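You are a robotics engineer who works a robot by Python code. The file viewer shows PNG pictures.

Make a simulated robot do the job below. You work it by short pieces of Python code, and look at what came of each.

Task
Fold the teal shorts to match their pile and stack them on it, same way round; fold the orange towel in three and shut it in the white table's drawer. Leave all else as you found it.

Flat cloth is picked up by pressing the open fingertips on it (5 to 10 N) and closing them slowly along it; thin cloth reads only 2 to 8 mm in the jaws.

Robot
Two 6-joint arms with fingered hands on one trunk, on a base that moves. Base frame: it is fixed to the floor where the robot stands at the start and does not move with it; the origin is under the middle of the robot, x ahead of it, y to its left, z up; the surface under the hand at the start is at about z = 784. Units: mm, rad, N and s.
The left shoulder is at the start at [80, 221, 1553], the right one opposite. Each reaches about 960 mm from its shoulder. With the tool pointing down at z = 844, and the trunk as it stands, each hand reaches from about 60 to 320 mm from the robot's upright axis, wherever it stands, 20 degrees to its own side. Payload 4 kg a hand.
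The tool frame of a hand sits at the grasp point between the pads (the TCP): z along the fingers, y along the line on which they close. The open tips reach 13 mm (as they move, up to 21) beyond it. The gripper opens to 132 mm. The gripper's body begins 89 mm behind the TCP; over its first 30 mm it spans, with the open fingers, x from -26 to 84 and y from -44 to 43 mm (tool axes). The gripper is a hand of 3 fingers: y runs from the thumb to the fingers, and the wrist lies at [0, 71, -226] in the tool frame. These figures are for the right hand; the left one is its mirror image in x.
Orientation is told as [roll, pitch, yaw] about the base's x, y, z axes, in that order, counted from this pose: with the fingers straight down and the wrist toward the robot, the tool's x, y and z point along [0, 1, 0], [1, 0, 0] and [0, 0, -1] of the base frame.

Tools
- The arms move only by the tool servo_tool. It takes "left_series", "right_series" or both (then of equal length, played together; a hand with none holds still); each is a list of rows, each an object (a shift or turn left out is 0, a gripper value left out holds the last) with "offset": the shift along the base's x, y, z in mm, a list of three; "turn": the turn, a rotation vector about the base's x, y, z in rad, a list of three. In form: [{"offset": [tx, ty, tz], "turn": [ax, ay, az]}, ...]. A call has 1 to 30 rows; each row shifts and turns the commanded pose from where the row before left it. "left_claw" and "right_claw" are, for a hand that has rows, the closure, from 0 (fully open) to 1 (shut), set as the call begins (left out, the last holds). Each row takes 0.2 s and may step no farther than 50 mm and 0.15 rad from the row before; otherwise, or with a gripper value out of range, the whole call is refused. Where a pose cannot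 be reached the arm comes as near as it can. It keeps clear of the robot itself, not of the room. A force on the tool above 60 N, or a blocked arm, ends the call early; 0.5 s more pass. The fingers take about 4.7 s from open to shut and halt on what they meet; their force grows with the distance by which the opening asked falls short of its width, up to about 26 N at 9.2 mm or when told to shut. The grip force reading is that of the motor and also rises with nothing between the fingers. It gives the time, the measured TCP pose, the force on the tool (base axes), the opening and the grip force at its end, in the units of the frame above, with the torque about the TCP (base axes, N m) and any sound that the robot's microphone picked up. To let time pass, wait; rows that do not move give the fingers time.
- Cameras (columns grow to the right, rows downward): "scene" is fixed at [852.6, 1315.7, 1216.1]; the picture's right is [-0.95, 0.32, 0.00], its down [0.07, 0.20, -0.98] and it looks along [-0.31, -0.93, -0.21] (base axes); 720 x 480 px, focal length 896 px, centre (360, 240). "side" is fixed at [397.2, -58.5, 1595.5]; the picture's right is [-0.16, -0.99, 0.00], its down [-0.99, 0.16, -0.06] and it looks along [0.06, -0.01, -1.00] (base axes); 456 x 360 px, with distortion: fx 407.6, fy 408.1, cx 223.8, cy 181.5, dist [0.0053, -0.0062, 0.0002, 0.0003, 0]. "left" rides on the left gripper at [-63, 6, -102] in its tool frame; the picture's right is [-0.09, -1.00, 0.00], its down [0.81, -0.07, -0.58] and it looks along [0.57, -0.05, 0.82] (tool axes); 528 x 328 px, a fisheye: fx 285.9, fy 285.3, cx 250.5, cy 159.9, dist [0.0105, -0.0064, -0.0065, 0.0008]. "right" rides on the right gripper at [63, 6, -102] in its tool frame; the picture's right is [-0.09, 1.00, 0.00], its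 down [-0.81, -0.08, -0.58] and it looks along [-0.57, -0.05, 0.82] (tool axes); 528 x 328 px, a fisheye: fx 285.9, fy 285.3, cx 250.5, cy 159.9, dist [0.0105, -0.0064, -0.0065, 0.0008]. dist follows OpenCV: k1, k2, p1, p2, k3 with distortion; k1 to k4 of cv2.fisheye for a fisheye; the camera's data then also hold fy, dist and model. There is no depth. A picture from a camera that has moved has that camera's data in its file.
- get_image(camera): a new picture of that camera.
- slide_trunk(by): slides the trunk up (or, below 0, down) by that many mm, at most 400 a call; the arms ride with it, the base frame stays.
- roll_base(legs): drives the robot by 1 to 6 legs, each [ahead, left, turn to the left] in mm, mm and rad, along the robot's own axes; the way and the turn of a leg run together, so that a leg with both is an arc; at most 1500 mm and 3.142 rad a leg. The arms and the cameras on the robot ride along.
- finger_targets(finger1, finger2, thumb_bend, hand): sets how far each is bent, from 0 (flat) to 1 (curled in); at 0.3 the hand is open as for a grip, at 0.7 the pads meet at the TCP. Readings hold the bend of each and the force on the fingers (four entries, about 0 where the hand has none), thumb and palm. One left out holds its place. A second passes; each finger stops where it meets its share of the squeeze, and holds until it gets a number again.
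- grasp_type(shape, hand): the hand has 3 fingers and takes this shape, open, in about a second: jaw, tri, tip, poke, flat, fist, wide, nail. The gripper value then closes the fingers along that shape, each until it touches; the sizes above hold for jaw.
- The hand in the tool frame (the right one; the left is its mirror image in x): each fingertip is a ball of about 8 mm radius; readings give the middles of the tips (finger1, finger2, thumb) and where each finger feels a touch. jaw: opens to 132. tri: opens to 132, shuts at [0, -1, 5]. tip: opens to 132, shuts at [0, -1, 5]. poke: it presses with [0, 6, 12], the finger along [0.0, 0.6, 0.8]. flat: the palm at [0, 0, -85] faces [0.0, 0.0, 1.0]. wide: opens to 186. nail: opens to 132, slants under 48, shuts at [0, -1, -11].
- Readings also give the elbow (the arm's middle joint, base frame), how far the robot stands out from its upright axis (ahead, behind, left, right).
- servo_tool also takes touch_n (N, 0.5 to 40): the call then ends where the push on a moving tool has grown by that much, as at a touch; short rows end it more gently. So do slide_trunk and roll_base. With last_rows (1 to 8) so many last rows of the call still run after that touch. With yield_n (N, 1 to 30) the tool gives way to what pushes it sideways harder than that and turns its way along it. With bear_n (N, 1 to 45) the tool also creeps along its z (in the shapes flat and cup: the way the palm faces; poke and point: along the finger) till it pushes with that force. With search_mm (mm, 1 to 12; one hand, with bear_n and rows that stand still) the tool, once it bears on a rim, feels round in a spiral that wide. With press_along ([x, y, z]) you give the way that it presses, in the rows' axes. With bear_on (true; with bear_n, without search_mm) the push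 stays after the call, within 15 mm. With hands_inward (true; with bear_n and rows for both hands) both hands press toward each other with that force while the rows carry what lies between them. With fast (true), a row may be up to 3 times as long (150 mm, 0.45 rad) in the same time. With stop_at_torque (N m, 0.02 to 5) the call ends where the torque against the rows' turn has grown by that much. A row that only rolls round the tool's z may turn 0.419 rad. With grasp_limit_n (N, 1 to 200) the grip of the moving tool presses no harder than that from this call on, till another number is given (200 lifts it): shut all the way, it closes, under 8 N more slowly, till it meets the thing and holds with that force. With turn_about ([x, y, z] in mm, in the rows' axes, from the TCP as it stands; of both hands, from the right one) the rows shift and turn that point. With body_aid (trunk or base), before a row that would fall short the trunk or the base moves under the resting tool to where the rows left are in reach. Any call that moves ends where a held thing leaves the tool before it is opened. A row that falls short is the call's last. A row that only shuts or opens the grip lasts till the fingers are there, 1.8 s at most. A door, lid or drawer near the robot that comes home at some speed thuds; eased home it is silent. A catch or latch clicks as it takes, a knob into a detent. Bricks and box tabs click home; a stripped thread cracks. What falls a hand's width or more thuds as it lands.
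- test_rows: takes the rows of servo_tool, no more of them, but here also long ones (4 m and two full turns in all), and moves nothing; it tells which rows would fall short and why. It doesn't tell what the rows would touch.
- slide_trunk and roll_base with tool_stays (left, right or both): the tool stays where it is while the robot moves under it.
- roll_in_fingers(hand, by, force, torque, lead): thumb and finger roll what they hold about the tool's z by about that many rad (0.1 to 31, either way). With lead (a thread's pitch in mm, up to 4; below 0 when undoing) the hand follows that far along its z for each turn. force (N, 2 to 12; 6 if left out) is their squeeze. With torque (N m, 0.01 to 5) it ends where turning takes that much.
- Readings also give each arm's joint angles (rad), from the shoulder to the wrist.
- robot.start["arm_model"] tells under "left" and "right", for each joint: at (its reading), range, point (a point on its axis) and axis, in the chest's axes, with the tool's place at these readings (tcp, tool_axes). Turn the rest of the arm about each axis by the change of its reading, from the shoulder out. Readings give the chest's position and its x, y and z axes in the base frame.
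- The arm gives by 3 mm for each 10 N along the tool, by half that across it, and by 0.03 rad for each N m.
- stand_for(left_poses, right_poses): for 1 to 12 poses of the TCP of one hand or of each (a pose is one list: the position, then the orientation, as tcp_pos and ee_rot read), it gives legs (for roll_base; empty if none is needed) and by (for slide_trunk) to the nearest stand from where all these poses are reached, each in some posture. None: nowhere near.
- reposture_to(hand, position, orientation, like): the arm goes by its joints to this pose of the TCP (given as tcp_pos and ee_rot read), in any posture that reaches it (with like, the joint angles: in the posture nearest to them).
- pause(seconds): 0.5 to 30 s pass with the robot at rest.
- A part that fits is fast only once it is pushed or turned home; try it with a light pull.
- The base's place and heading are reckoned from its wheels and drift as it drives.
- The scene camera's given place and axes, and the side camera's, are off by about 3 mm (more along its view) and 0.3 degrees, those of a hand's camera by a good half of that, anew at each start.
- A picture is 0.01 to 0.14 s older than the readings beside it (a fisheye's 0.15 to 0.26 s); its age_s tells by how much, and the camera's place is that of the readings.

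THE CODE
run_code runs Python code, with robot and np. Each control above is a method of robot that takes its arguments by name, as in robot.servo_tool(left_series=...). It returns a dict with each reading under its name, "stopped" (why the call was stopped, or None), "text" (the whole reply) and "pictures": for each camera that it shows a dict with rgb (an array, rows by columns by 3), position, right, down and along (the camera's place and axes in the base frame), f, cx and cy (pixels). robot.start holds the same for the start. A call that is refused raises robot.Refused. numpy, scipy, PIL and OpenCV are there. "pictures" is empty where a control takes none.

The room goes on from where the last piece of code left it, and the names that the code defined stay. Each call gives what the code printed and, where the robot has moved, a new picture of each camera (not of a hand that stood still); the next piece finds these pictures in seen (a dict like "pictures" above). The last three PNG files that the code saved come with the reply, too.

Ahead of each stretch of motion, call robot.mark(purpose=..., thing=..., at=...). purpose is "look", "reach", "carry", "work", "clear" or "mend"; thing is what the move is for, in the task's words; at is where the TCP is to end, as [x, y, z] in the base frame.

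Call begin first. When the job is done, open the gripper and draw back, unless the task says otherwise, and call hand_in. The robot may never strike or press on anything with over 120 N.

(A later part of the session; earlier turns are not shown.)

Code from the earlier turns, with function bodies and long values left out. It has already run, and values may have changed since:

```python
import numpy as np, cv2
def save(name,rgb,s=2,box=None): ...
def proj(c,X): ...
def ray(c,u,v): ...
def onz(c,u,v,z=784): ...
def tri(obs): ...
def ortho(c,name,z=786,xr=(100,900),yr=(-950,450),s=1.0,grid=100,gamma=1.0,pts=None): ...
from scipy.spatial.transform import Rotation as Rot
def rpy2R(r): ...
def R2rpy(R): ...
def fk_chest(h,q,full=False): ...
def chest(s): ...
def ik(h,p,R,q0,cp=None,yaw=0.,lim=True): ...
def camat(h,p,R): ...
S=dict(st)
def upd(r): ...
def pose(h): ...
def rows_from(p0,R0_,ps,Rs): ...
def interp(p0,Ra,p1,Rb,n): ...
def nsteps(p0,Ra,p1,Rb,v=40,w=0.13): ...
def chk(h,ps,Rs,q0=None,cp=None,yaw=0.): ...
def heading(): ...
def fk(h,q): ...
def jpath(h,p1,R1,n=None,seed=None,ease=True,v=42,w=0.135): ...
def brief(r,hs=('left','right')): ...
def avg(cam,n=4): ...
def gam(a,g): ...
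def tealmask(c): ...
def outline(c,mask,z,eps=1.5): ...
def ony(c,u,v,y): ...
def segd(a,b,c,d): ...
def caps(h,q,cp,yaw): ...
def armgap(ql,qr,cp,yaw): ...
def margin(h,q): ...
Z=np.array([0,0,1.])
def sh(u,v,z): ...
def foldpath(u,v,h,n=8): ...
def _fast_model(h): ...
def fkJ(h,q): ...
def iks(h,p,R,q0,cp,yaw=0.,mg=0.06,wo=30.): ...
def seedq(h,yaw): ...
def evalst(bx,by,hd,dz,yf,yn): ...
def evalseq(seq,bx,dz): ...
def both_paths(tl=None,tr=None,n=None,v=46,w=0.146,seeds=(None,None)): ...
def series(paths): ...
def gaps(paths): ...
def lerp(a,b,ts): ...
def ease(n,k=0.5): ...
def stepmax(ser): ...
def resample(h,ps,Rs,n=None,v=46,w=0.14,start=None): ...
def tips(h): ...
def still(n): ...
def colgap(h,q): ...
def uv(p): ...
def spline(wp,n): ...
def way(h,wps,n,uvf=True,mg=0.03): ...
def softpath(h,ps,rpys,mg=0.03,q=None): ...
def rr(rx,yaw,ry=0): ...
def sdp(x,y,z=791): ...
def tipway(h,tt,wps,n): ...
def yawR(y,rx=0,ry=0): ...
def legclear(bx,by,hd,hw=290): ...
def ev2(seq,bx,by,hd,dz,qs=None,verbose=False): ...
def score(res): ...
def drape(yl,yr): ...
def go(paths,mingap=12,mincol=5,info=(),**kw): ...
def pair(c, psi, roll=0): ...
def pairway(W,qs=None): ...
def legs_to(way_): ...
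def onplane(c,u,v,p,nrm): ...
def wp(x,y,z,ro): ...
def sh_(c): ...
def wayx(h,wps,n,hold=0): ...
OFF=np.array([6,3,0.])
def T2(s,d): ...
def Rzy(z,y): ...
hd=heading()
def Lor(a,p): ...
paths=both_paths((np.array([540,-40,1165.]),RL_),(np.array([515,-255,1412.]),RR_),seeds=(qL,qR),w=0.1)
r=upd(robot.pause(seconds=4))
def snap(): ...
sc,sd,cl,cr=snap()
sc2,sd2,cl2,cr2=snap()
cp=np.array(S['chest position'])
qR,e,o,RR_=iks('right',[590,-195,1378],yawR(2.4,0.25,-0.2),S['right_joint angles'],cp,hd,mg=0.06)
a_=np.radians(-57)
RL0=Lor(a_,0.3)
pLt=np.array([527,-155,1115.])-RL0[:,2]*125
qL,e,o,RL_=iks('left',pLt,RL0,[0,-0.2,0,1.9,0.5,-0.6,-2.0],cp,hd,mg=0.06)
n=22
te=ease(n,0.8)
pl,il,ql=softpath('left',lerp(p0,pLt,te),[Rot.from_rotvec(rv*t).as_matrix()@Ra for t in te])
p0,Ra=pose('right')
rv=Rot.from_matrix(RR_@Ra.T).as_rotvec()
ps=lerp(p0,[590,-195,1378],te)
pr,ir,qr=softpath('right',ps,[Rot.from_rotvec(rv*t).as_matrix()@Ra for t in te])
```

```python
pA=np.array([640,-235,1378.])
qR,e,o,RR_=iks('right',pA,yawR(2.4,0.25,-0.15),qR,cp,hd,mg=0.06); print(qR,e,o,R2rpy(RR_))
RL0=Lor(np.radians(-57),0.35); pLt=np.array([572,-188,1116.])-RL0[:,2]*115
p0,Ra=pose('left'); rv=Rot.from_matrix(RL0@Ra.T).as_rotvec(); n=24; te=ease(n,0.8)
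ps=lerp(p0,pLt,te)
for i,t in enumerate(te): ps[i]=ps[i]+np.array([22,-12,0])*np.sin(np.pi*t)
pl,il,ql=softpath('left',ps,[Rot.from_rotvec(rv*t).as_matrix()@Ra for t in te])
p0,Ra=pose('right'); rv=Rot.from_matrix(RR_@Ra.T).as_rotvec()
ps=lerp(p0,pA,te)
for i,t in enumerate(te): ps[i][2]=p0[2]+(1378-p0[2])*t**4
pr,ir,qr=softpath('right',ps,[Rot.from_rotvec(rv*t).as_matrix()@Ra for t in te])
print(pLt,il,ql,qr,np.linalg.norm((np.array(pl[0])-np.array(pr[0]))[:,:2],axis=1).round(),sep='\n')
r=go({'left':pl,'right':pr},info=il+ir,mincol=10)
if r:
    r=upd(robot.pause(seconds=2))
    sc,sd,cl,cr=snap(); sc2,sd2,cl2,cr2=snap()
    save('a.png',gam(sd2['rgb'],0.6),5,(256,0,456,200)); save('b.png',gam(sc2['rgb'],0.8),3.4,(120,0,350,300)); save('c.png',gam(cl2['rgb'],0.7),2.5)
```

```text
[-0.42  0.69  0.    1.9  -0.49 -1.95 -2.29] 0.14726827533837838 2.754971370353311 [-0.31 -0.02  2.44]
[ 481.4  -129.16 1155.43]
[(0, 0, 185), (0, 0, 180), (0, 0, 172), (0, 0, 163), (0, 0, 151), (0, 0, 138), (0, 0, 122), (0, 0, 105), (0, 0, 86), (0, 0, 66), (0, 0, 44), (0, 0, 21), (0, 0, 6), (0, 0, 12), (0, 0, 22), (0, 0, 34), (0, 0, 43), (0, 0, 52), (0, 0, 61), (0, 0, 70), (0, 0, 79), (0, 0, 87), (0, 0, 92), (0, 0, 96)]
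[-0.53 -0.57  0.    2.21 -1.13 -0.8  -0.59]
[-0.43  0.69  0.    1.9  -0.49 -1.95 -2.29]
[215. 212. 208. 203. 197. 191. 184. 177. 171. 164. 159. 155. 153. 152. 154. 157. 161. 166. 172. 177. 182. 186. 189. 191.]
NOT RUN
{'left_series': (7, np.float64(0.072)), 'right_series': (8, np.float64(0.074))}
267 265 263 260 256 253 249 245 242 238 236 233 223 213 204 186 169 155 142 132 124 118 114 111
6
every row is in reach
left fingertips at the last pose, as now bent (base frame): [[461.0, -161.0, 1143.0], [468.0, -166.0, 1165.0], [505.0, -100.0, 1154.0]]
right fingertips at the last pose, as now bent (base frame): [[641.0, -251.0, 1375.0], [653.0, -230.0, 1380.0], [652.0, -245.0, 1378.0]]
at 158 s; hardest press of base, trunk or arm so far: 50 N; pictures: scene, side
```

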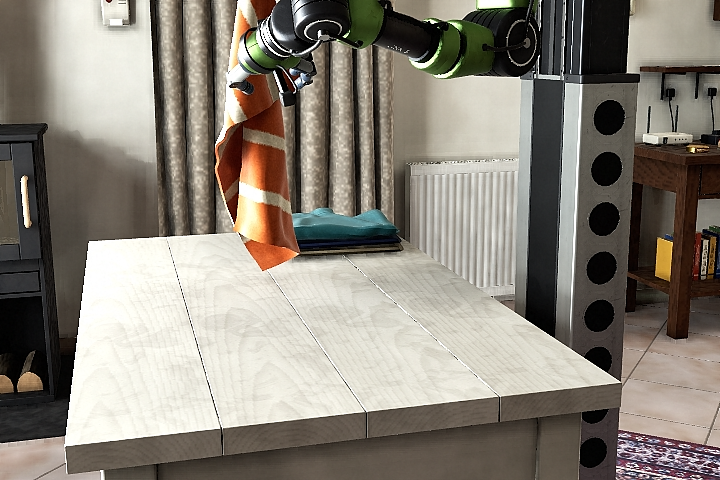

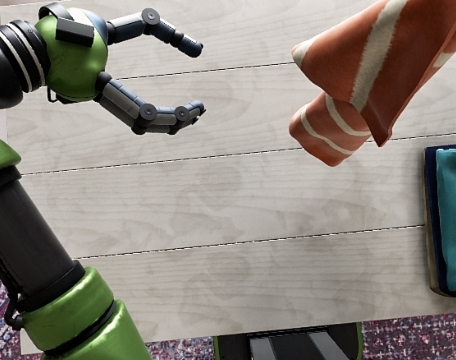

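```python
p0,Ra=pose('left'); rv=Rot.from_matrix(RL0@Ra.T).as_rotvec(); ps=lerp(p0,pLt,te)
for i,t in enumerate(te): ps[i]=ps[i]+np.array([36,-8,0])*np.sin(np.pi*t)
pl,il,ql=softpath('left',ps,[Rot.from_rotvec(rv*t).as_matrix()@Ra for t in te]); print(min(i[2] for i in il))
r=go({'left':pl,'right':pr},info=il+ir,mincol=10)
if r:
    r=upd(robot.pause(seconds=2))
    sc,sd,cl,cr=snap(); sc2,sd2,cl2,cr2=snap()
    save('a.png',gam(sd2['rgb'],0.6),5,(256,0,456,200)); save('b.png',gam(sc2['rgb'],0.8),3.4,(120,0,350,300)); save('c.png',gam(cl2['rgb'],0.7),2.5)
```

```text
12
t 163.3 stopped: None
left [481.6, -128.2, 1155.7] [1.225, -0.002, -2.147] F [4.3, -2.4, 4.0] open 59.1 grip 0.0 q [-0.529, -0.581, 0.0, 2.199, -1.147, -0.791, -0.567]
right [640.8, -234.9, 1378.3] [-0.309, -0.018, 2.442] F [-0.7, 0.1, -1.7] open 6.0 grip 26.3 q [-0.429, 0.689, 0.0, 1.904, -0.497, -1.946, -2.293]
chest [32.3, -194.3, 1588.5] base [27.5, -195.2, -0.054]
left joints allow a turn about the tool's z of: [0.873, -4.887] | right joints allow a turn about the tool's z of: [0.0, -0.873] | hardest press of base, trunk or arm so far: 50 N
at 166 s; hardest press of base, trunk or arm so far: 50 N; pictures: scene, right, left, side, a.png, b.png, c.png
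```

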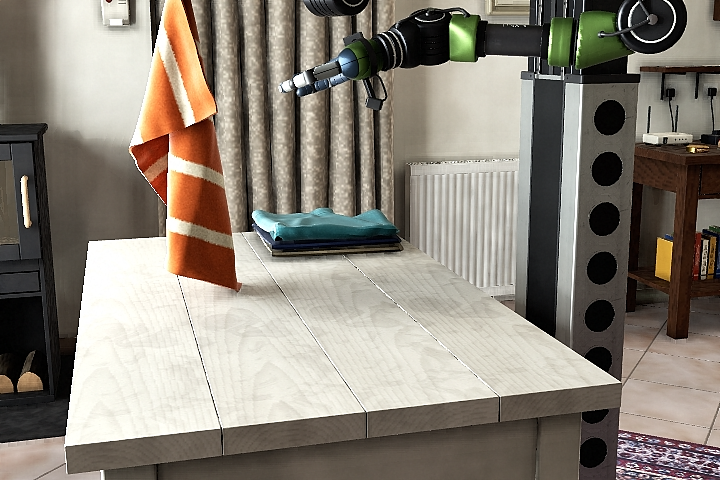

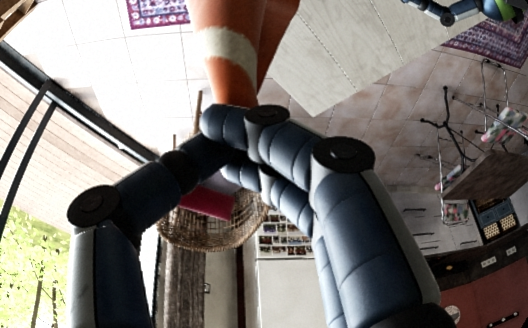

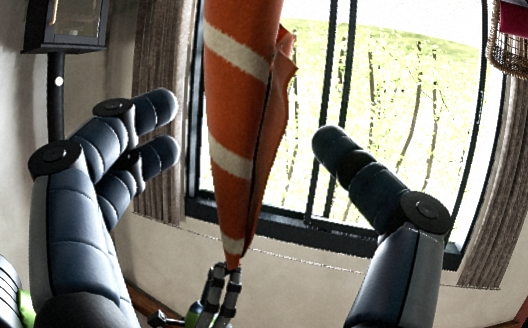

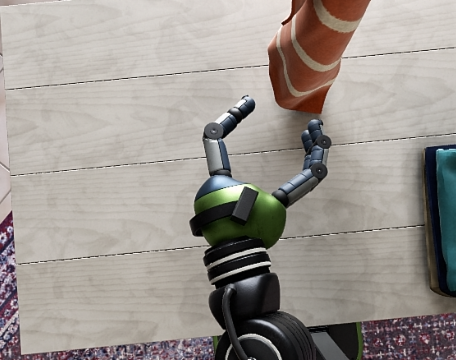

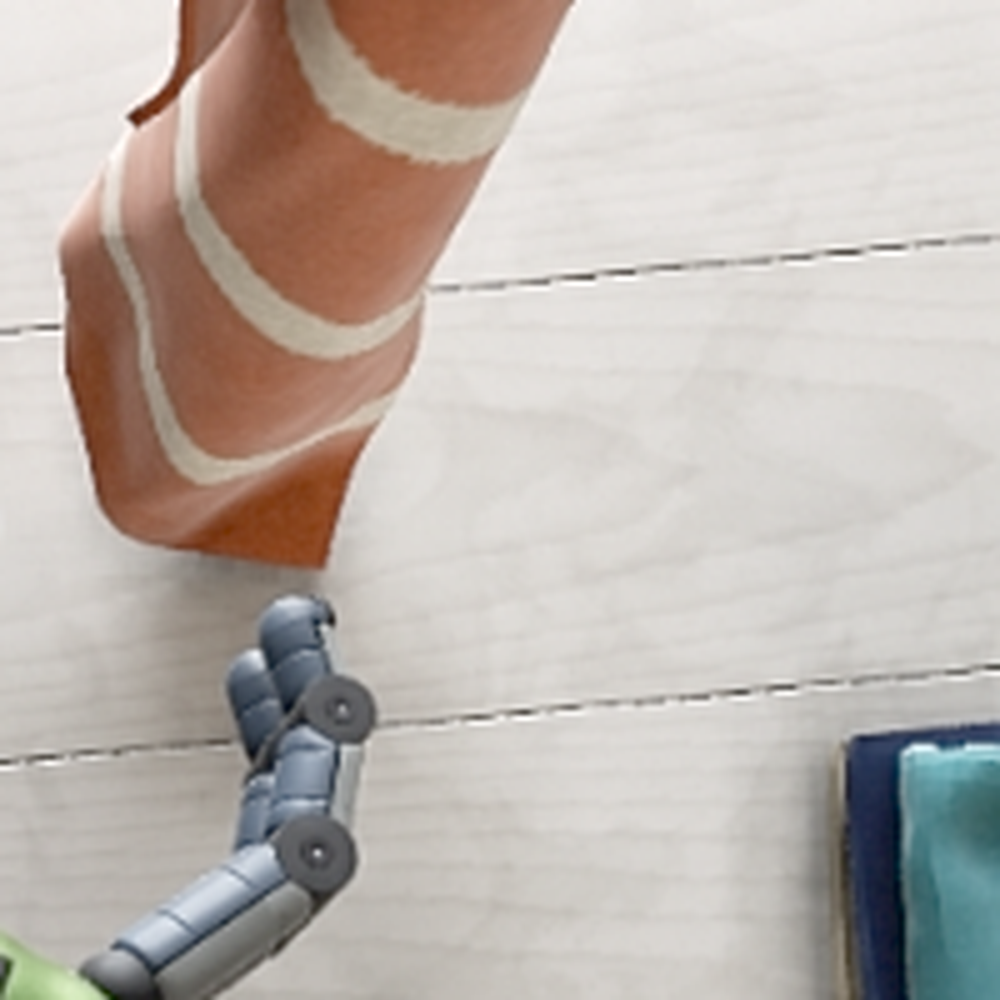

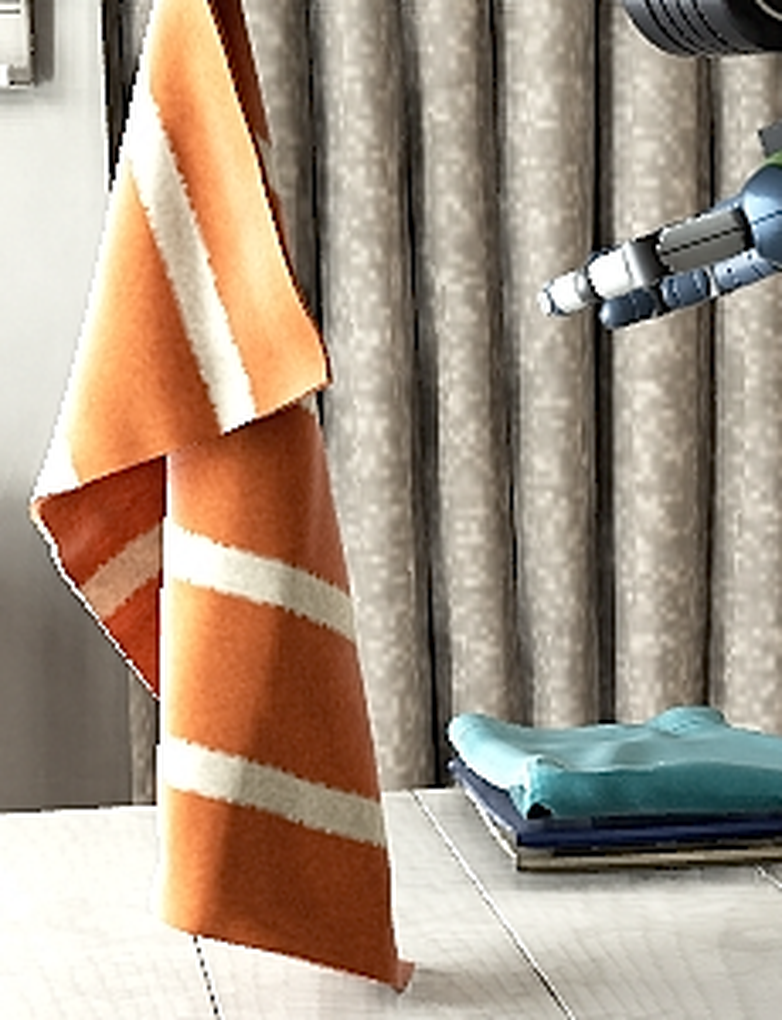

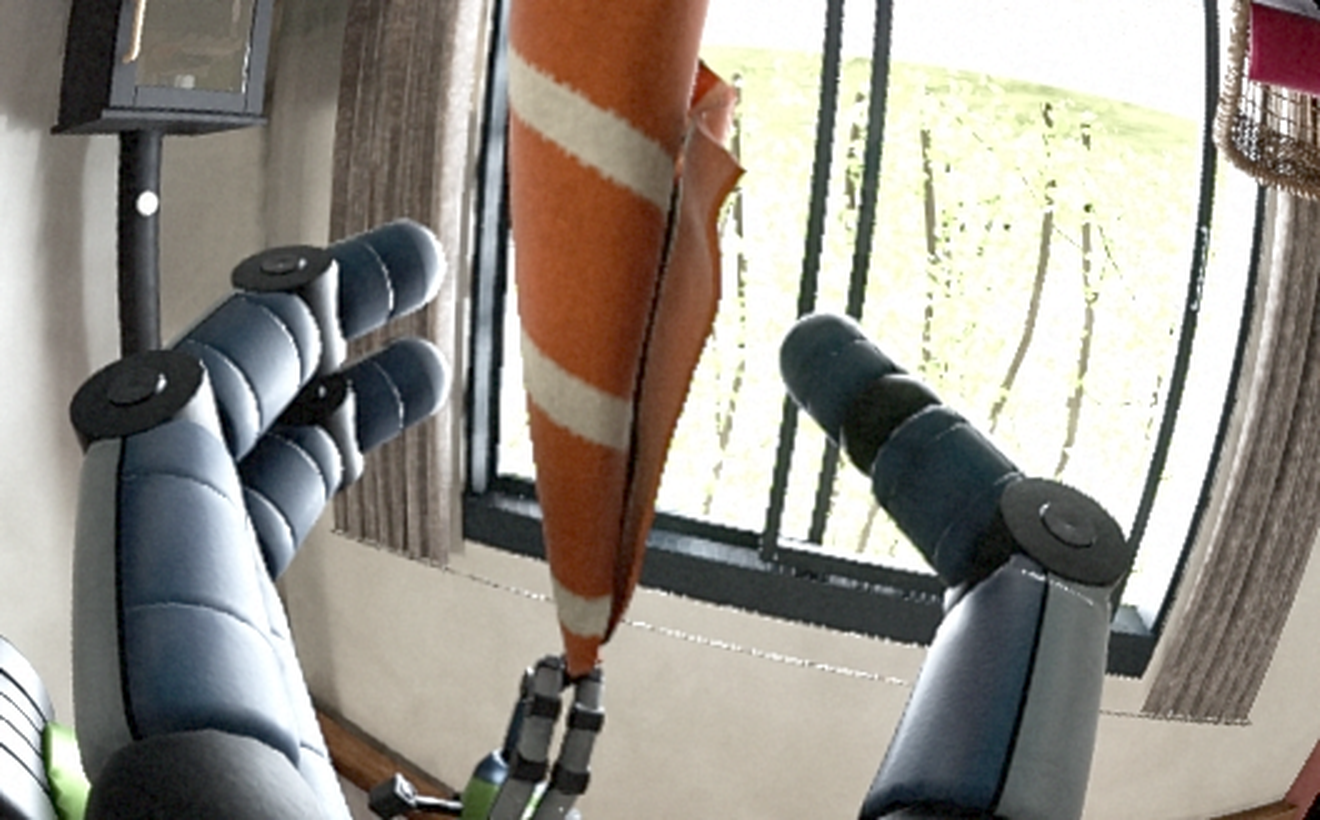

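```python
L_=sh_(cl2)
def T3(*o):
    X=tri(o); return X.round(1),[np.round(proj(c,X)-[u,v],1).tolist() for c,u,v in o]
sB=(sc2,120+331/3.4-0.35,382/3.4-0.35); dB=(sd2,256+127/5-0.4,120/5-0.4); lB=(L_,746/2.5-0.3,172/2.5-0.3)
print(T3(sB,dB,lB)); print(T3(sB,dB))
print('frames differ',np.abs(sc['rgb'].astype(int)-sc2['rgb'])[60:160,130:220].mean(),np.abs(sc['rgb'].astype(int)-sc2['rgb'])[300:400,130:220].mean())
cl=avg('left',4); save('a.png',gam(cl['rgb'],0.6),8,(230,10,340,140))
sc=avg('scene',3); save('b.png',gam(sc['rgb'],1.0),9,(160,50,250,160))
B_=tri([sB,dB,lB]); p,R=pose('left'); print('tool frame',R.T@(B_+OFF-p))
```

```text
(array([ 602.9, -163.6, 1110.7]), [[-0.3, -1.9], [1.3, 0.5], [2.5, -3.3]])
(array([ 603.7, -162.3, 1108.1]), [[-0.6, -0.2], [-0.1, 0.9]])
frames differ 0.9550740740740741 1.031
tool frame [ -0.06 -42.4  132.04]
at 166 s; hardest press of base, trunk or arm so far: 50 N; pictures: a.png, b.png
```

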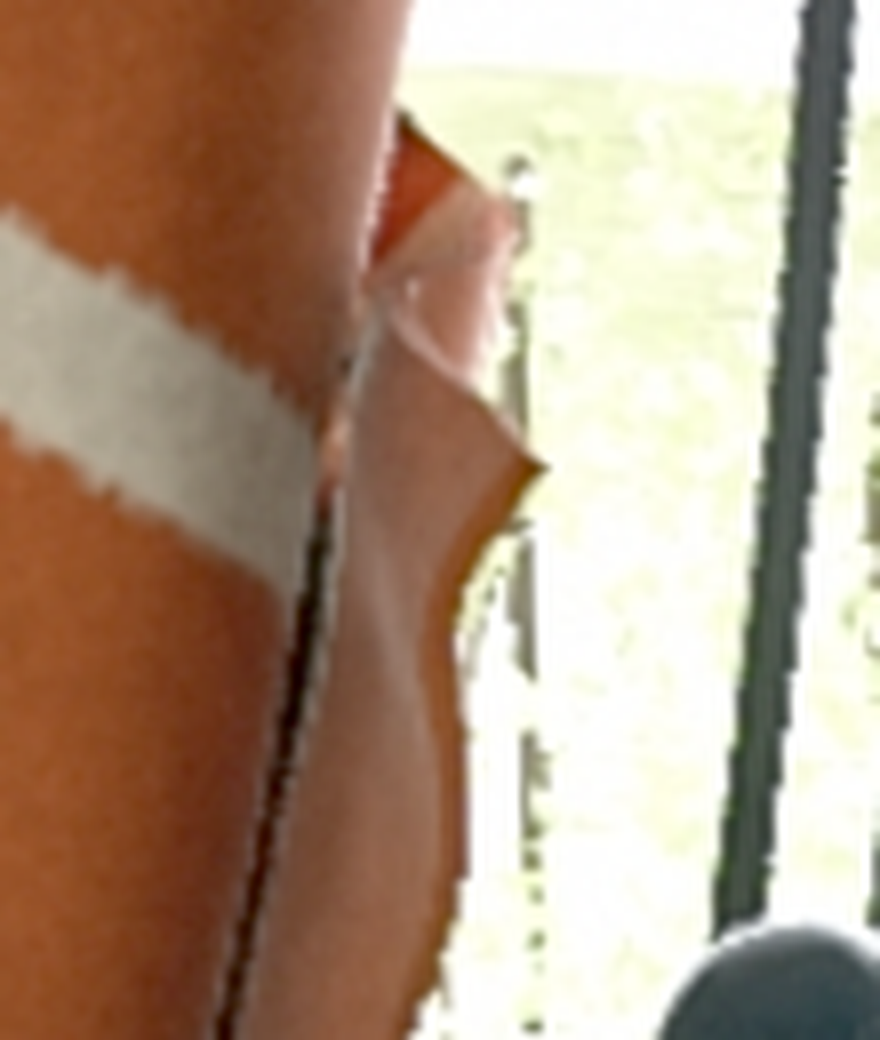

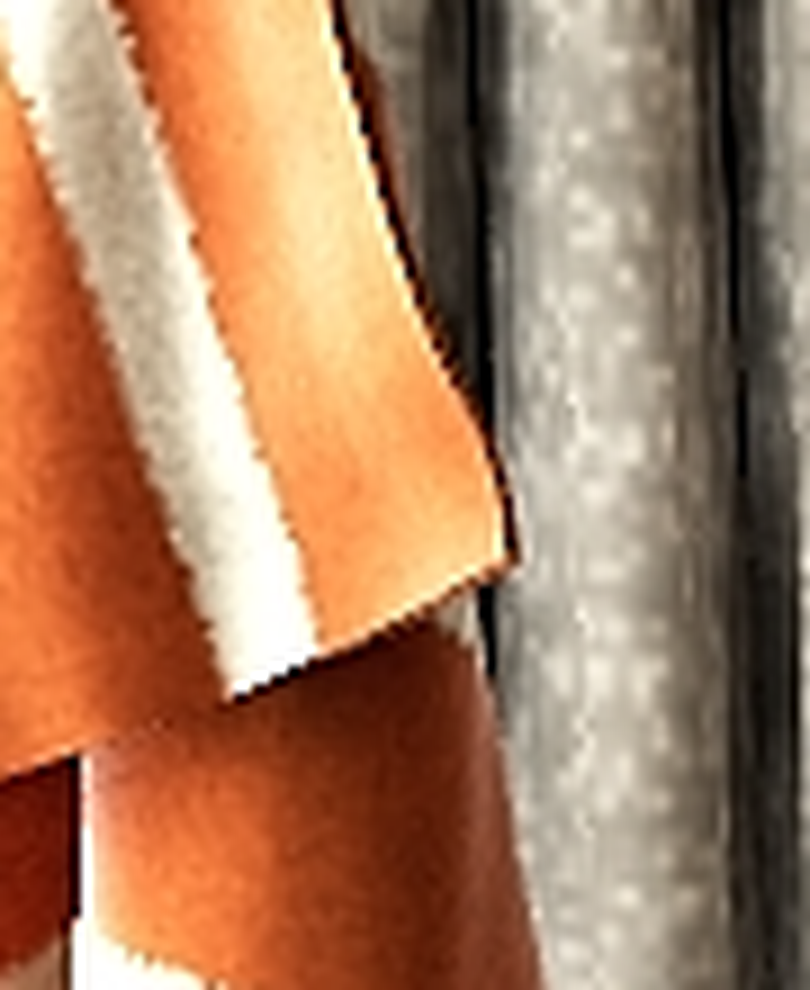

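```python
L_=sh_(cl)
E1=T3((sc,160+320/9-0.44,50+655/9-0.44),(L_,230+385/8-0.44,10+312/8-0.44)); K=T3((sc,160+492/9-0.44,50+440/9-0.44),(L_,230+462/8-0.44,10+600/8-0.44),(sd2,256+175/5-0.4,75/5-0.4))
B2=T3((sc,160+516/9-0.44,50+566/9-0.44),(L_,230+546/8-0.44,10+466/8-0.44))
print(E1,K,B2,sep='\n')
Bp=B2[0]; e1=E1[0]-Bp; e2=K[0]-Bp; print(e1,np.linalg.norm(e1),np.degrees(np.arctan2(e1[1],e1[0])),e2)
```

```text
(array([ 633.6, -202. , 1090.5]), [[-0.2, -1.2], [0.3, -2.0]])
(array([ 604.5, -172.9, 1128.8]), [[0.1, 0.3], [2.0, 0.4], [1.5, 0.1]])
(array([ 602.6, -165.6, 1110. ]), [[-0.2, -2.0], [0.6, -3.7]])
[ 31.  -36.4 -19.5] 51.63535610412695 -49.58067863450252 [ 1.9 -7.3 18.8]
at 166 s; hardest press of base, trunk or arm so far: 50 N; pictures: none, as the robot has not moved
```

```python
RG=Lor(np.radians(-49),0.38); zt,yt=RG[:,2],RG[:,1]
G=np.array([618.5,-184,1122.])+OFF-4.5*zt-9*yt
p0,Ra=pose('left'); rv=Rot.from_matrix(RG@Ra.T).as_rotvec()
W=spline([list(p0)+[0],list(G-95*zt+(p0-(G-135*zt))*0.45)+[0.55],list(G-55*zt)+[1],list(G-22*zt)+[1],list(G)+[1]],14)
pl,il,ql=softpath('left',[w[:3] for w in W],[Rot.from_rotvec(rv*w[3]).as_matrix()@Ra for w in W]); print(il,ql)
r=go({'left':pl},info=il,left_claw=0.72)
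if r:
    sc,sd,cl,cr=snap(); save('a.png',gam(cl['rgb'],0.6),4,(120,0,400,240)); save('b.png',gam(sc['rgb'],0.9),7,(140,30,290,160)); save('c.png',gam(sd['rgb'],0.6),7,(220,0,370,130))
```

```text
[(0, 0, 80), (0, 0, 71), (0, 0, 67), (0, 0, 64), (0, 0, 60), (0, 0, 57), (0, 0, 56), (0, 0, 57), (0, 0, 59), (0, 0, 60), (0, 0, 61), (0, 0, 62), (0, 0, 63), (0, 0, 63)] [-0.29 -0.16  0.    1.84 -0.74 -0.54 -1.05]
t 169.0 stopped: None
left [626.8, -172.1, 1123.5] [1.187, 0.005, -2.286] F [4.3, -1.9, 4.2] open 37.8 grip 0.0 q [-0.297, -0.171, 0.0, 1.841, -0.763, -0.532, -1.031]
right [640.8, -235.3, 1378.2] [-0.309, -0.018, 2.443] F [-0.5, 0.3, -1.8] open 6.0 grip 26.6 q [-0.431, 0.688, 0.0, 1.908, -0.497, -1.948, -2.293]
chest [33.3, -194.8, 1588.5] base [27.5, -195.2, -0.054]
left joints allow a turn about the tool's z of: [0.349, -5.236] | hardest press of base, trunk or arm so far: 50 N
at 169 s; hardest press of base, trunk or arm so far: 50 N; pictures: scene, left, side, a.png, b.png, c.png
```

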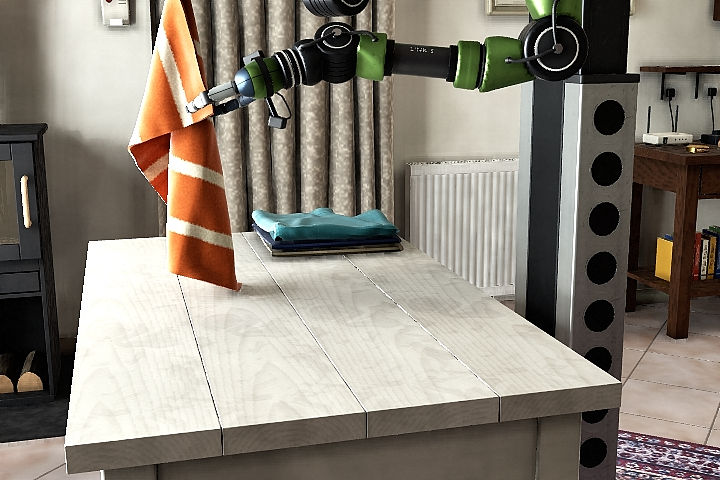

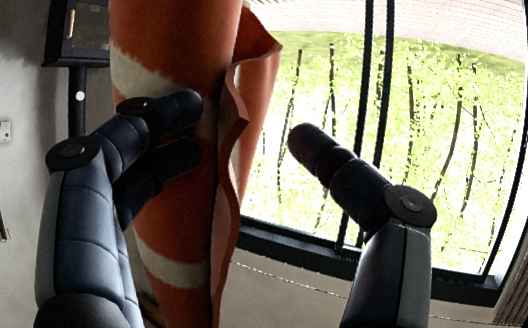

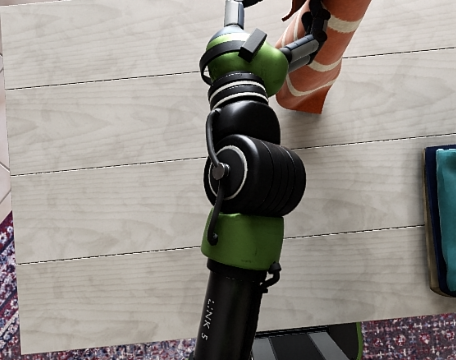

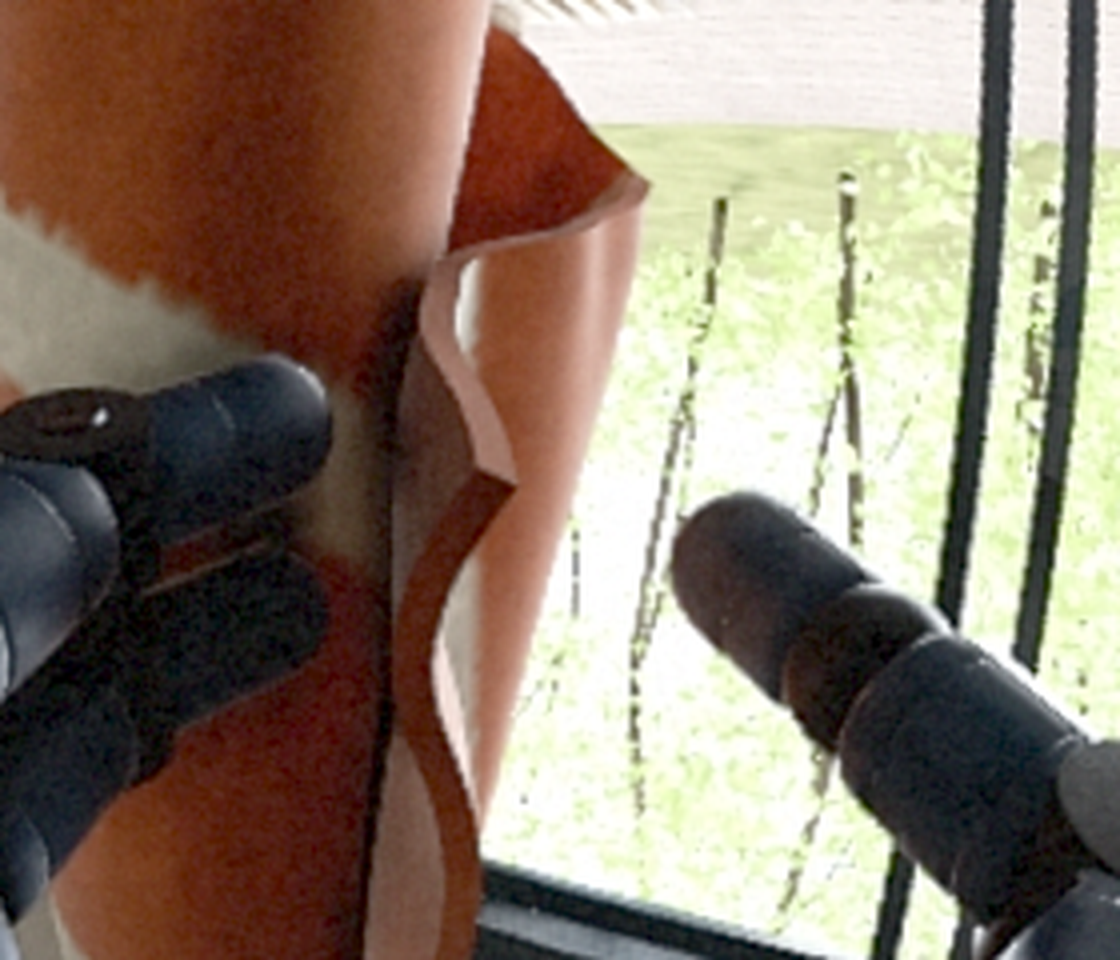

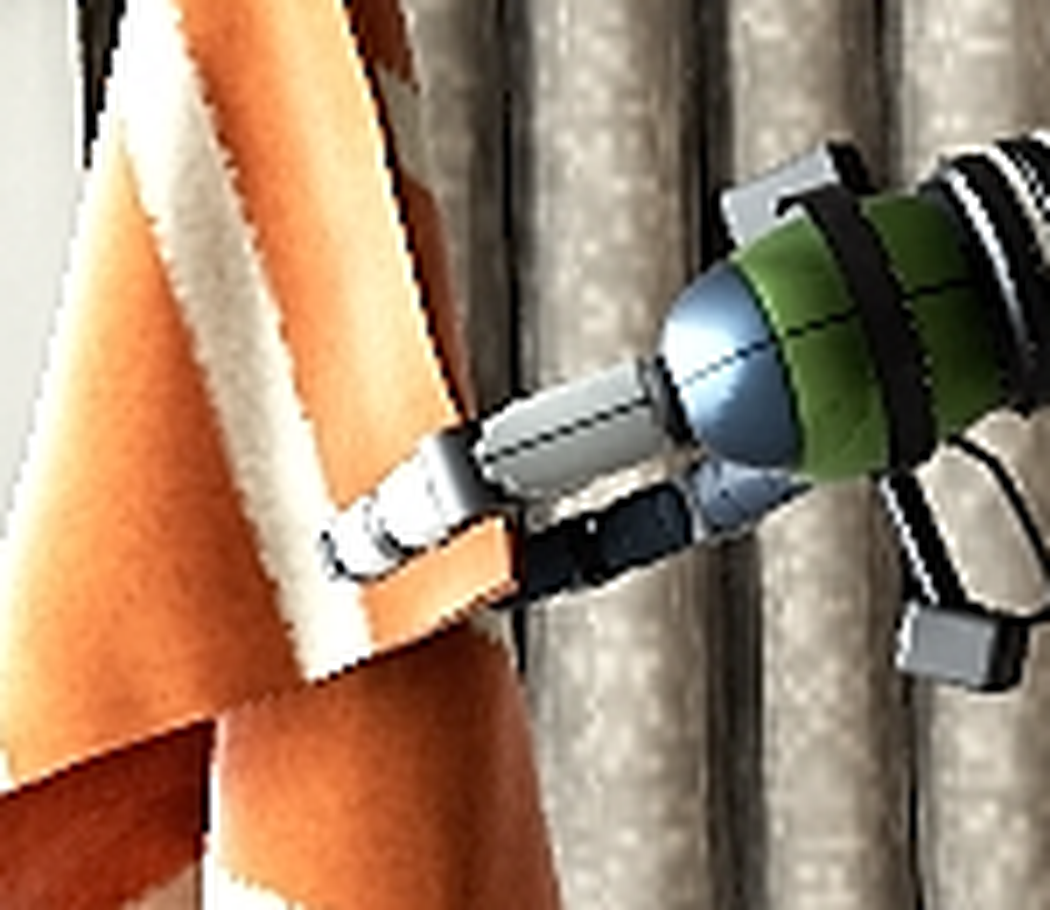

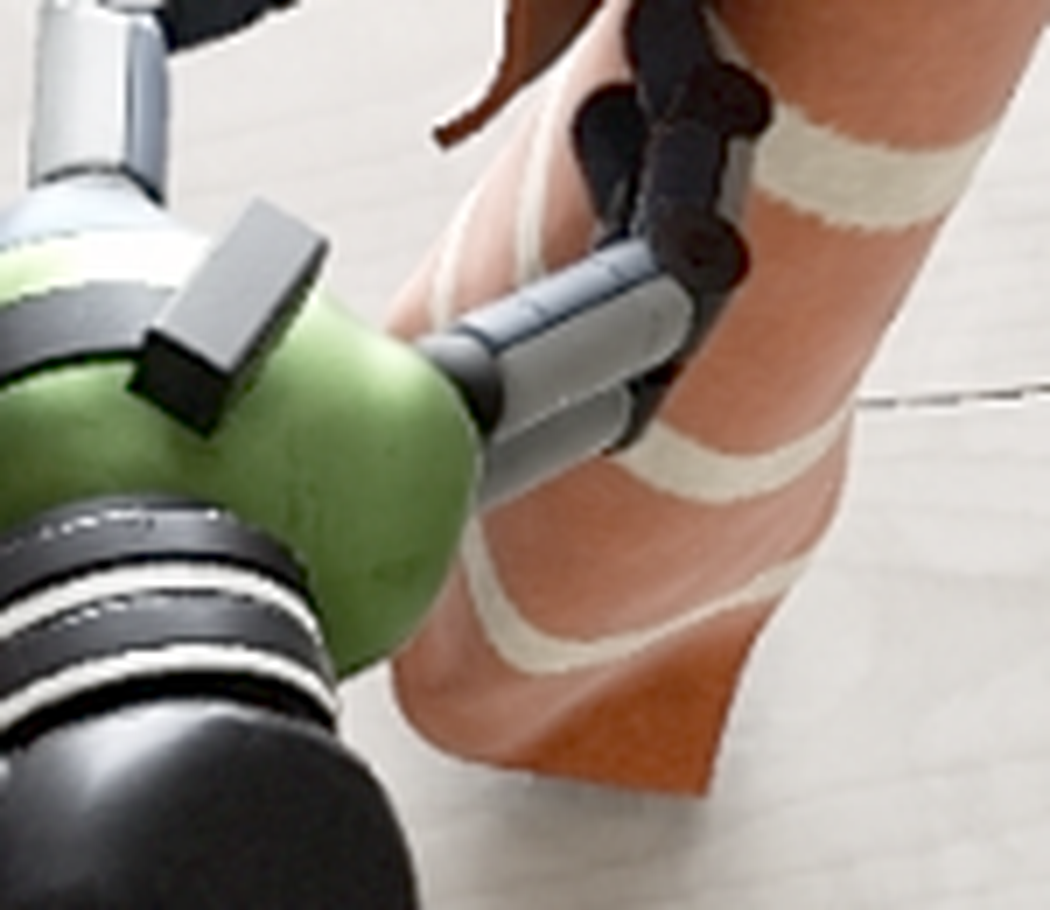

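```python
r=upd(robot.servo_tool(left_series=[{'offset':list(map(float,yt*1.0))}]*5+still(4),left_claw=1)); brief(r)
print(S['left_fingertips'],tips('left'),tips('right'))
cl=avg('left',2); save('a.png',gam(cl['rgb'],0.55),4,(120,0,400,240))
```

```text
t 171.3 stopped: None
left [623.3, -176.3, 1123.2] [1.187, 0.007, -2.286] F [4.0, -2.3, 3.8] open 0.0 grip 14.5 q [-0.314, -0.176, 0.0, 1.845, -0.785, -0.543, -1.007]
right [640.8, -235.3, 1378.2] [-0.309, -0.018, 2.443] F [-0.5, 0.3, -2.0] open 6.0 grip 26.7 q [-0.431, 0.688, 0.0, 1.906, -0.497, -1.948, -2.293]
chest [33.2, -194.7, 1588.5] base [27.5, -195.2, -0.054]
left joints allow a turn about the tool's z of: [0.349, -5.236] | hardest press of base, trunk or arm so far: 50 N
[[-12.1, 7.0, 7.4], [12.4, 6.1, 7.2], [0.5, -10.3, 6.3]] [[ 620.53 -183.04 1109.16]
 [ 627.81 -188.37 1131.96]
 [ 634.61 -172.47 1121.38]] [[ 641.37 -251.32 1374.84]
 [ 653.38 -229.85 1379.8 ]
 [ 652.02 -244.78 1377.08]]
at 172 s; hardest press of base, trunk or arm so far: 50 N; pictures: scene, left, side, a.png
```

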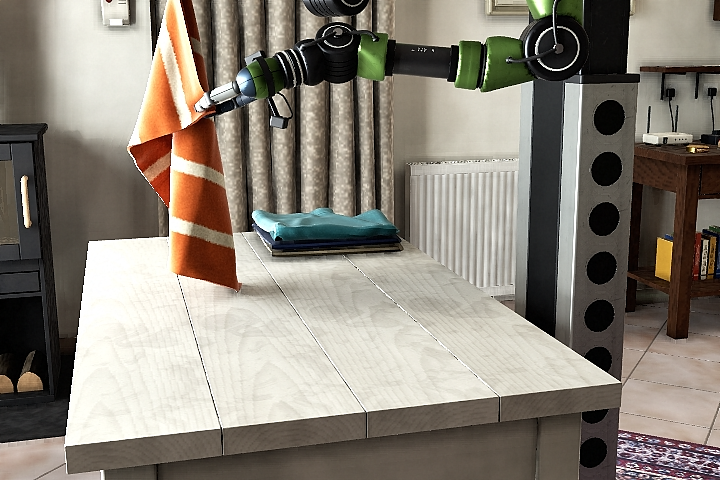

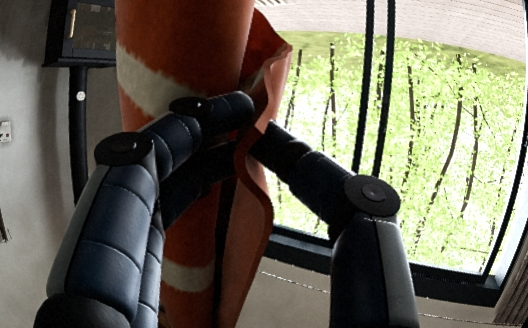

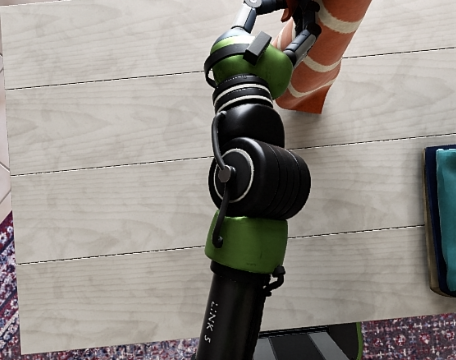

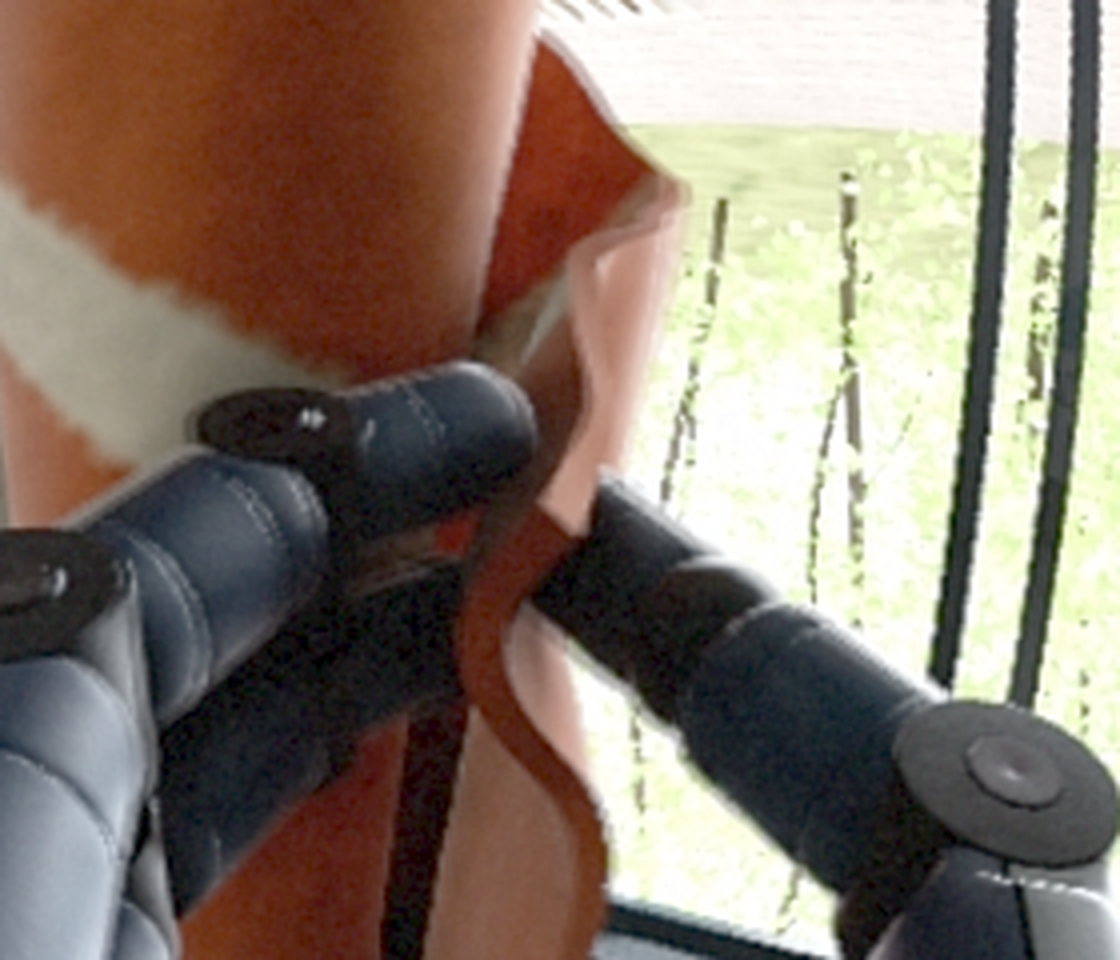

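```python
th=np.radians(-3.4); U=np.array([np.cos(th),np.sin(th),0]); V=np.array([-np.sin(th),np.cos(th),0])
TC=np.array([500,-185,0.])     # point on the towel's planned centre line (true frame)
def tw(u,v,z): return TC+U*(u-500)+V*v+Z*z+OFF
GPL=np.array([0,-2,7.]); GPR=np.array([0,-12,1.]); HW=128
def hor(side,pitch,roll):  # fingers down, closing along the table's depth; pitch>0: fingers point back
    sg=1 if side=='right' else -1
    return Rot.from_rotvec(V*pitch).as_matrix()@Rot.from_rotvec(U*roll*sg).as_matrix()@rpy2R([0,0,np.pi+th])
def hold(u,z,pitch,rl=0.25,rr_=0.4,hw=None):
    hw=HW if hw is None else hw
    Rl=hor('left',pitch,rl); Rr=hor('right',pitch,rr_)
    return tw(u,hw,z)-Rl@GPL,Rl,tw(u,-hw,z)-Rr@GPR,Rr
seq=[hold(u,z,p) for u,z,p in [(700,1345,-0.1),(600,1220,-0.1),(480,1100,-0.15),(380,1000,-0.15),(320,950,0),(380,910,0.3),(450,850,0.6),(495,812,0.75)]]
qs=[np.array([0,0.5,0,2,0,-1.8,-2.8]),np.array([0,0.5,0,2,0,-1.8,-2.8])]
print(ev2(seq,*S['robot x, y, heading'],31,qs,True)[0])
print(ev2(seq[3:],*S['robot x, y, heading'],-60,qs,True)[0])
```

```text
[ 0.01  0.67  0.    1.81  0.2  -1.67 -2.94] [-0.09  0.62  0.    1.83  0.23 -1.6  -2.81]
[ 0.    0.24  0.    2.08  0.17 -1.52 -2.94] [-0.11  0.2   0.    2.08  0.22 -1.43 -2.83]
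[-0.04 -0.26  0.    2.24  0.08 -1.12 -2.94] [-0.17 -0.28  0.    2.2   0.2  -1.01 -2.87]
[-0.1  -0.58  0.    2.16  0.04 -0.71 -2.94] [-0.27 -0.57  0.    2.09  0.16 -0.61 -2.83]
[-0.1  -0.64  0.    2.08  0.05 -0.72 -2.94] [-0.32 -0.63  0.    2.01  0.13 -0.61 -2.74]
[-0.05 -0.28  0.    1.77  0.09 -1.08 -2.94] [-0.17 -0.29  0.    1.74  0.27 -0.98 -2.87]
[-0.02  0.16  0.    1.1   0.11 -1.14 -2.94] [-0.11  0.13  0.    1.1   0.32 -1.08 -2.91]
[-0.03  0.57  0.    0.3   0.1  -0.81 -2.94] [-0.11  0.54  0.    0.32  0.33 -0.8  -2.94]
[(2, 0, 198, 310, 0), (3, 0, 198, 172, 0), (6, 0, 198, 36, 0), (6, 0, 198, 42, 0), (5, 0, 198, 44, 0), (6, 0, 198, 36, 0), (6, 0, 198, 149, 0), (10, 5, 198, 282, 0)]
[-0.08 -0.57  0.    2.42  0.05 -0.98 -2.94] [-0.27 -0.58  0.    2.36  0.12 -0.87 -2.78]
[-0.09 -0.67  0.    2.35  0.06 -0.97 -2.94] [-0.32 -0.67  0.    2.3   0.1  -0.85 -2.7 ]
[-0.03 -0.29  0.    2.04  0.12 -1.34 -2.94] [-0.17 -0.32  0.    2.02  0.24 -1.23 -2.8 ]
[-0.    0.09  0.    1.46  0.14 -1.44 -2.94] [-0.11  0.05  0.    1.47  0.29 -1.37 -2.82]
[-0.01  0.37  0.    0.93  0.14 -1.33 -2.94] [-0.09  0.32  0.    0.97  0.32 -1.29 -2.87]
[(5, 0, 198, 40, 0), (5, 0, 198, 43, 0), (5, 0, 198, 33, 0), (4, 0, 198, 120, 0), (5, 0, 198, 217, 0)]
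at 172 s; hardest press of base, trunk or arm so far: 50 N; pictures: none, as the robot has not moved
```

```python
def hor(side,pitch,roll,toe=0.12):
    sg=1 if side=='right' else -1
    return Rot.from_rotvec(V*pitch).as_matrix()@Rot.from_rotvec(U*roll*sg).as_matrix()@rpy2R([0,0,np.pi+th-toe*sg])
def hold(u,z,pitch,rl=0.33,rr_=0.38,hw=None,v0=0):
    hw=HW if hw is None else hw
    Rl=hor('left',pitch,rl); Rr=hor('right',pitch,rr_)
    return tw(u,v0+hw,z)-Rl@GPL,Rl,tw(u,v0-hw,z)-Rr@GPR,Rr
print(ev2([hold(320,950,0),hold(450,850,0.5),hold(495,810,0.55),hold(495,810,0.7)],*S['robot x, y, heading'],31,qs,True)[0])
def slerpway(h,Ps,Rs_,n,gp=np.zeros(3),mg=0.03):
    p0,Ra=pose(h); Pn=spline([p0+Ra@gp]+list(Ps),n)
    from scipy.spatial.transform import RotationSpline
    Rn=RotationSpline(np.linspace(0,1,len(Rs_)+1),Rot.from_matrix(np.array([Ra]+list(Rs_))))(np.arange(1,n+1)/n).as_matrix()
    return softpath(h,[p-R@gp for p,R in zip(Pn,Rn)],list(Rn),mg=mg)
eL,RLe,eR,RRe=hold(705,1348,-0.1); gLe=eL+RLe@GPL; gRe=eR+RRe@GPR
pR0,RR0=pose('right'); gR0=pR0+RR0@GPR; pL0,RL0=pose('left'); gL0=pL0+RL0@GPL; print(np.linalg.norm(gL0-gR0))
PsR=[gR0+(gRe-gR0)*t for t in (0.15,0.4,0.7,0.92,1)]; rv=Rot.from_matrix(RRe@RR0.T).as_rotvec(); RsR=[Rot.from_rotvec(rv*t).as_matrix()@RR0 for t in (0.15,0.4,0.7,0.92,1)]
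def sph(el,az,r_): return r_*np.array([np.cos(az)*np.cos(el),np.sin(az)*np.cos(el),np.sin(el)])
rel=[sph(np.radians(e),np.radians(a),r_) for e,a,r_ in [(-65,108,256),(-48,100,252),(-28,92,252),(-9,88,254)]]
PsL=[PsR[i]+rel[i] for i in range(4)]+[gLe]
rv=Rot.from_matrix(RLe@RL0.T).as_rotvec(); RsL=[Rot.from_rotvec(rv*t).as_matrix()@RL0 for t in (0.17,0.42,0.68,0.9,1)]
n=26
pl,il,ql=slerpway('left',PsL,RsL,n,GPL); pr,ir,qr=slerpway('right',PsR,RsR,n,GPR)
print(il,ir,ql,qr,gaps({'left':pl,'right':pr}),sep='\n')
print(np.array([np.linalg.norm(a+A@GPL-b-B@GPR) for a,A,b,B in zip(*pl,*pr)]).round())
```

```text
[-0.01 -0.63  0.    2.07  0.15 -0.75 -2.94] [-0.41 -0.62  0.    2.02 -0.1  -0.68 -2.41]
[ 0.03  0.1   0.    1.18  0.18 -1.09 -2.94] [-0.15  0.07  0.    1.2   0.21 -1.04 -2.76]
[ 0.01  0.38  0.    0.65  0.17 -0.88 -2.94] [-0.13  0.35  0.    0.67  0.25 -0.85 -2.84]
[ 0.01  0.56  0.    0.3   0.18 -0.8  -2.94] [-0.12  0.55  0.    0.3   0.28 -0.79 -2.86]
[(4, 0, 197, 31, 0), (1, 0, 197, 124, 0), (3, 0, 197, 221, 0), (5, 3, 197, 284, 0)]
265.04672745510845
[(0, 0, 63), (0, 0, 61), (0, 0, 59), (0, 0, 58), (0, 0, 57), (0, 0, 57), (0, 0, 61), (0, 0, 69), (0, 0, 82), (0, 0, 97), (0, 0, 113), (0, 0, 133), (0, 0, 155), (0, 0, 177), (0, 0, 198), (0, 0, 219), (0, 0, 239), (0, 0, 258), (0, 0, 276), (0, 0, 291), (0, 0, 303), (0, 0, 312), (0, 0, 320), (0, 0, 326), (0, 0, 332), (0, 0, 336)]
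[(0, 0, 288), (0, 0, 288), (0, 0, 289), (0, 0, 289), (0, 0, 290), (0, 0, 291), (0, 0, 292), (0, 0, 293), (0, 0, 294), (0, 0, 295), (0, 0, 296), (0, 0, 298), (0, 0, 299), (0, 0, 301), (0, 0, 303), (0, 0, 304), (0, 0, 306), (0, 0, 307), (0, 0, 309), (0, 0, 310), (0, 0, 311), (0, 0, 312), (0, 0, 312), (0, 0, 313), (0, 0, 313), (0, 0, 314)]
[ 0.02  0.68  0.    1.79  0.2  -1.67 -2.84]
[-0.11  0.65  0.    1.82  0.13 -1.64 -2.71]
104 110 116 124 132 143 156 171 187 187 186 187 187 188 189 189 189 190 191 193 194 194 195 196 197 197
[264. 262. 260. 258. 256. 255. 254. 253. 252. 252. 252. 251. 252. 252. 252. 252. 251. 252. 253. 254. 254. 255. 255. 256. 256. 256.]
at 172 s; hardest press of base, trunk or arm so far: 50 N; pictures: none, as the robot has not moved
```

```python
robot.mark(purpose='work',thing='orange towel: spread it by its short edge',at=list(map(float,eL)))
r=go({'left':pl,'right':pr},info=il+ir)
if r:
    sc,sd,cl,cr=snap(); save('a.png',gam(sc['rgb'],0.9),3,(40,0,330,340)); save('b.png',gam(cl['rgb'],0.7),2); save('c.png',gam(cr['rgb'],0.7),2)
```

```text
t 178.8 stopped: None
left [716.0, -64.6, 1354.6] [0.344, 0.056, -3.089] F [2.0, -1.6, -0.7] open 0.0 grip 26.1 q [0.028, 0.67, 0.0, 1.81, 0.206, -1.677, -2.834]
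right [690.8, -320.2, 1347.7] [-0.386, 0.058, 2.967] F [-0.4, 0.5, -1.9] open 6.0 grip 26.0 q [-0.119, 0.634, 0.0, 1.843, 0.119, -1.646, -2.71]
chest [35.0, -195.2, 1588.5] base [27.5, -195.2, -0.054]
left joints allow a turn about the tool's z of: [0.175, -0.873] | right joints allow a turn about the tool's z of: [0.873, -0.349] | hardest press of base, trunk or arm so far: 50 N
at 180 s; hardest press of base, trunk or arm so far: 50 N; pictures: scene, right, left, side, a.png, b.png, c.png
```

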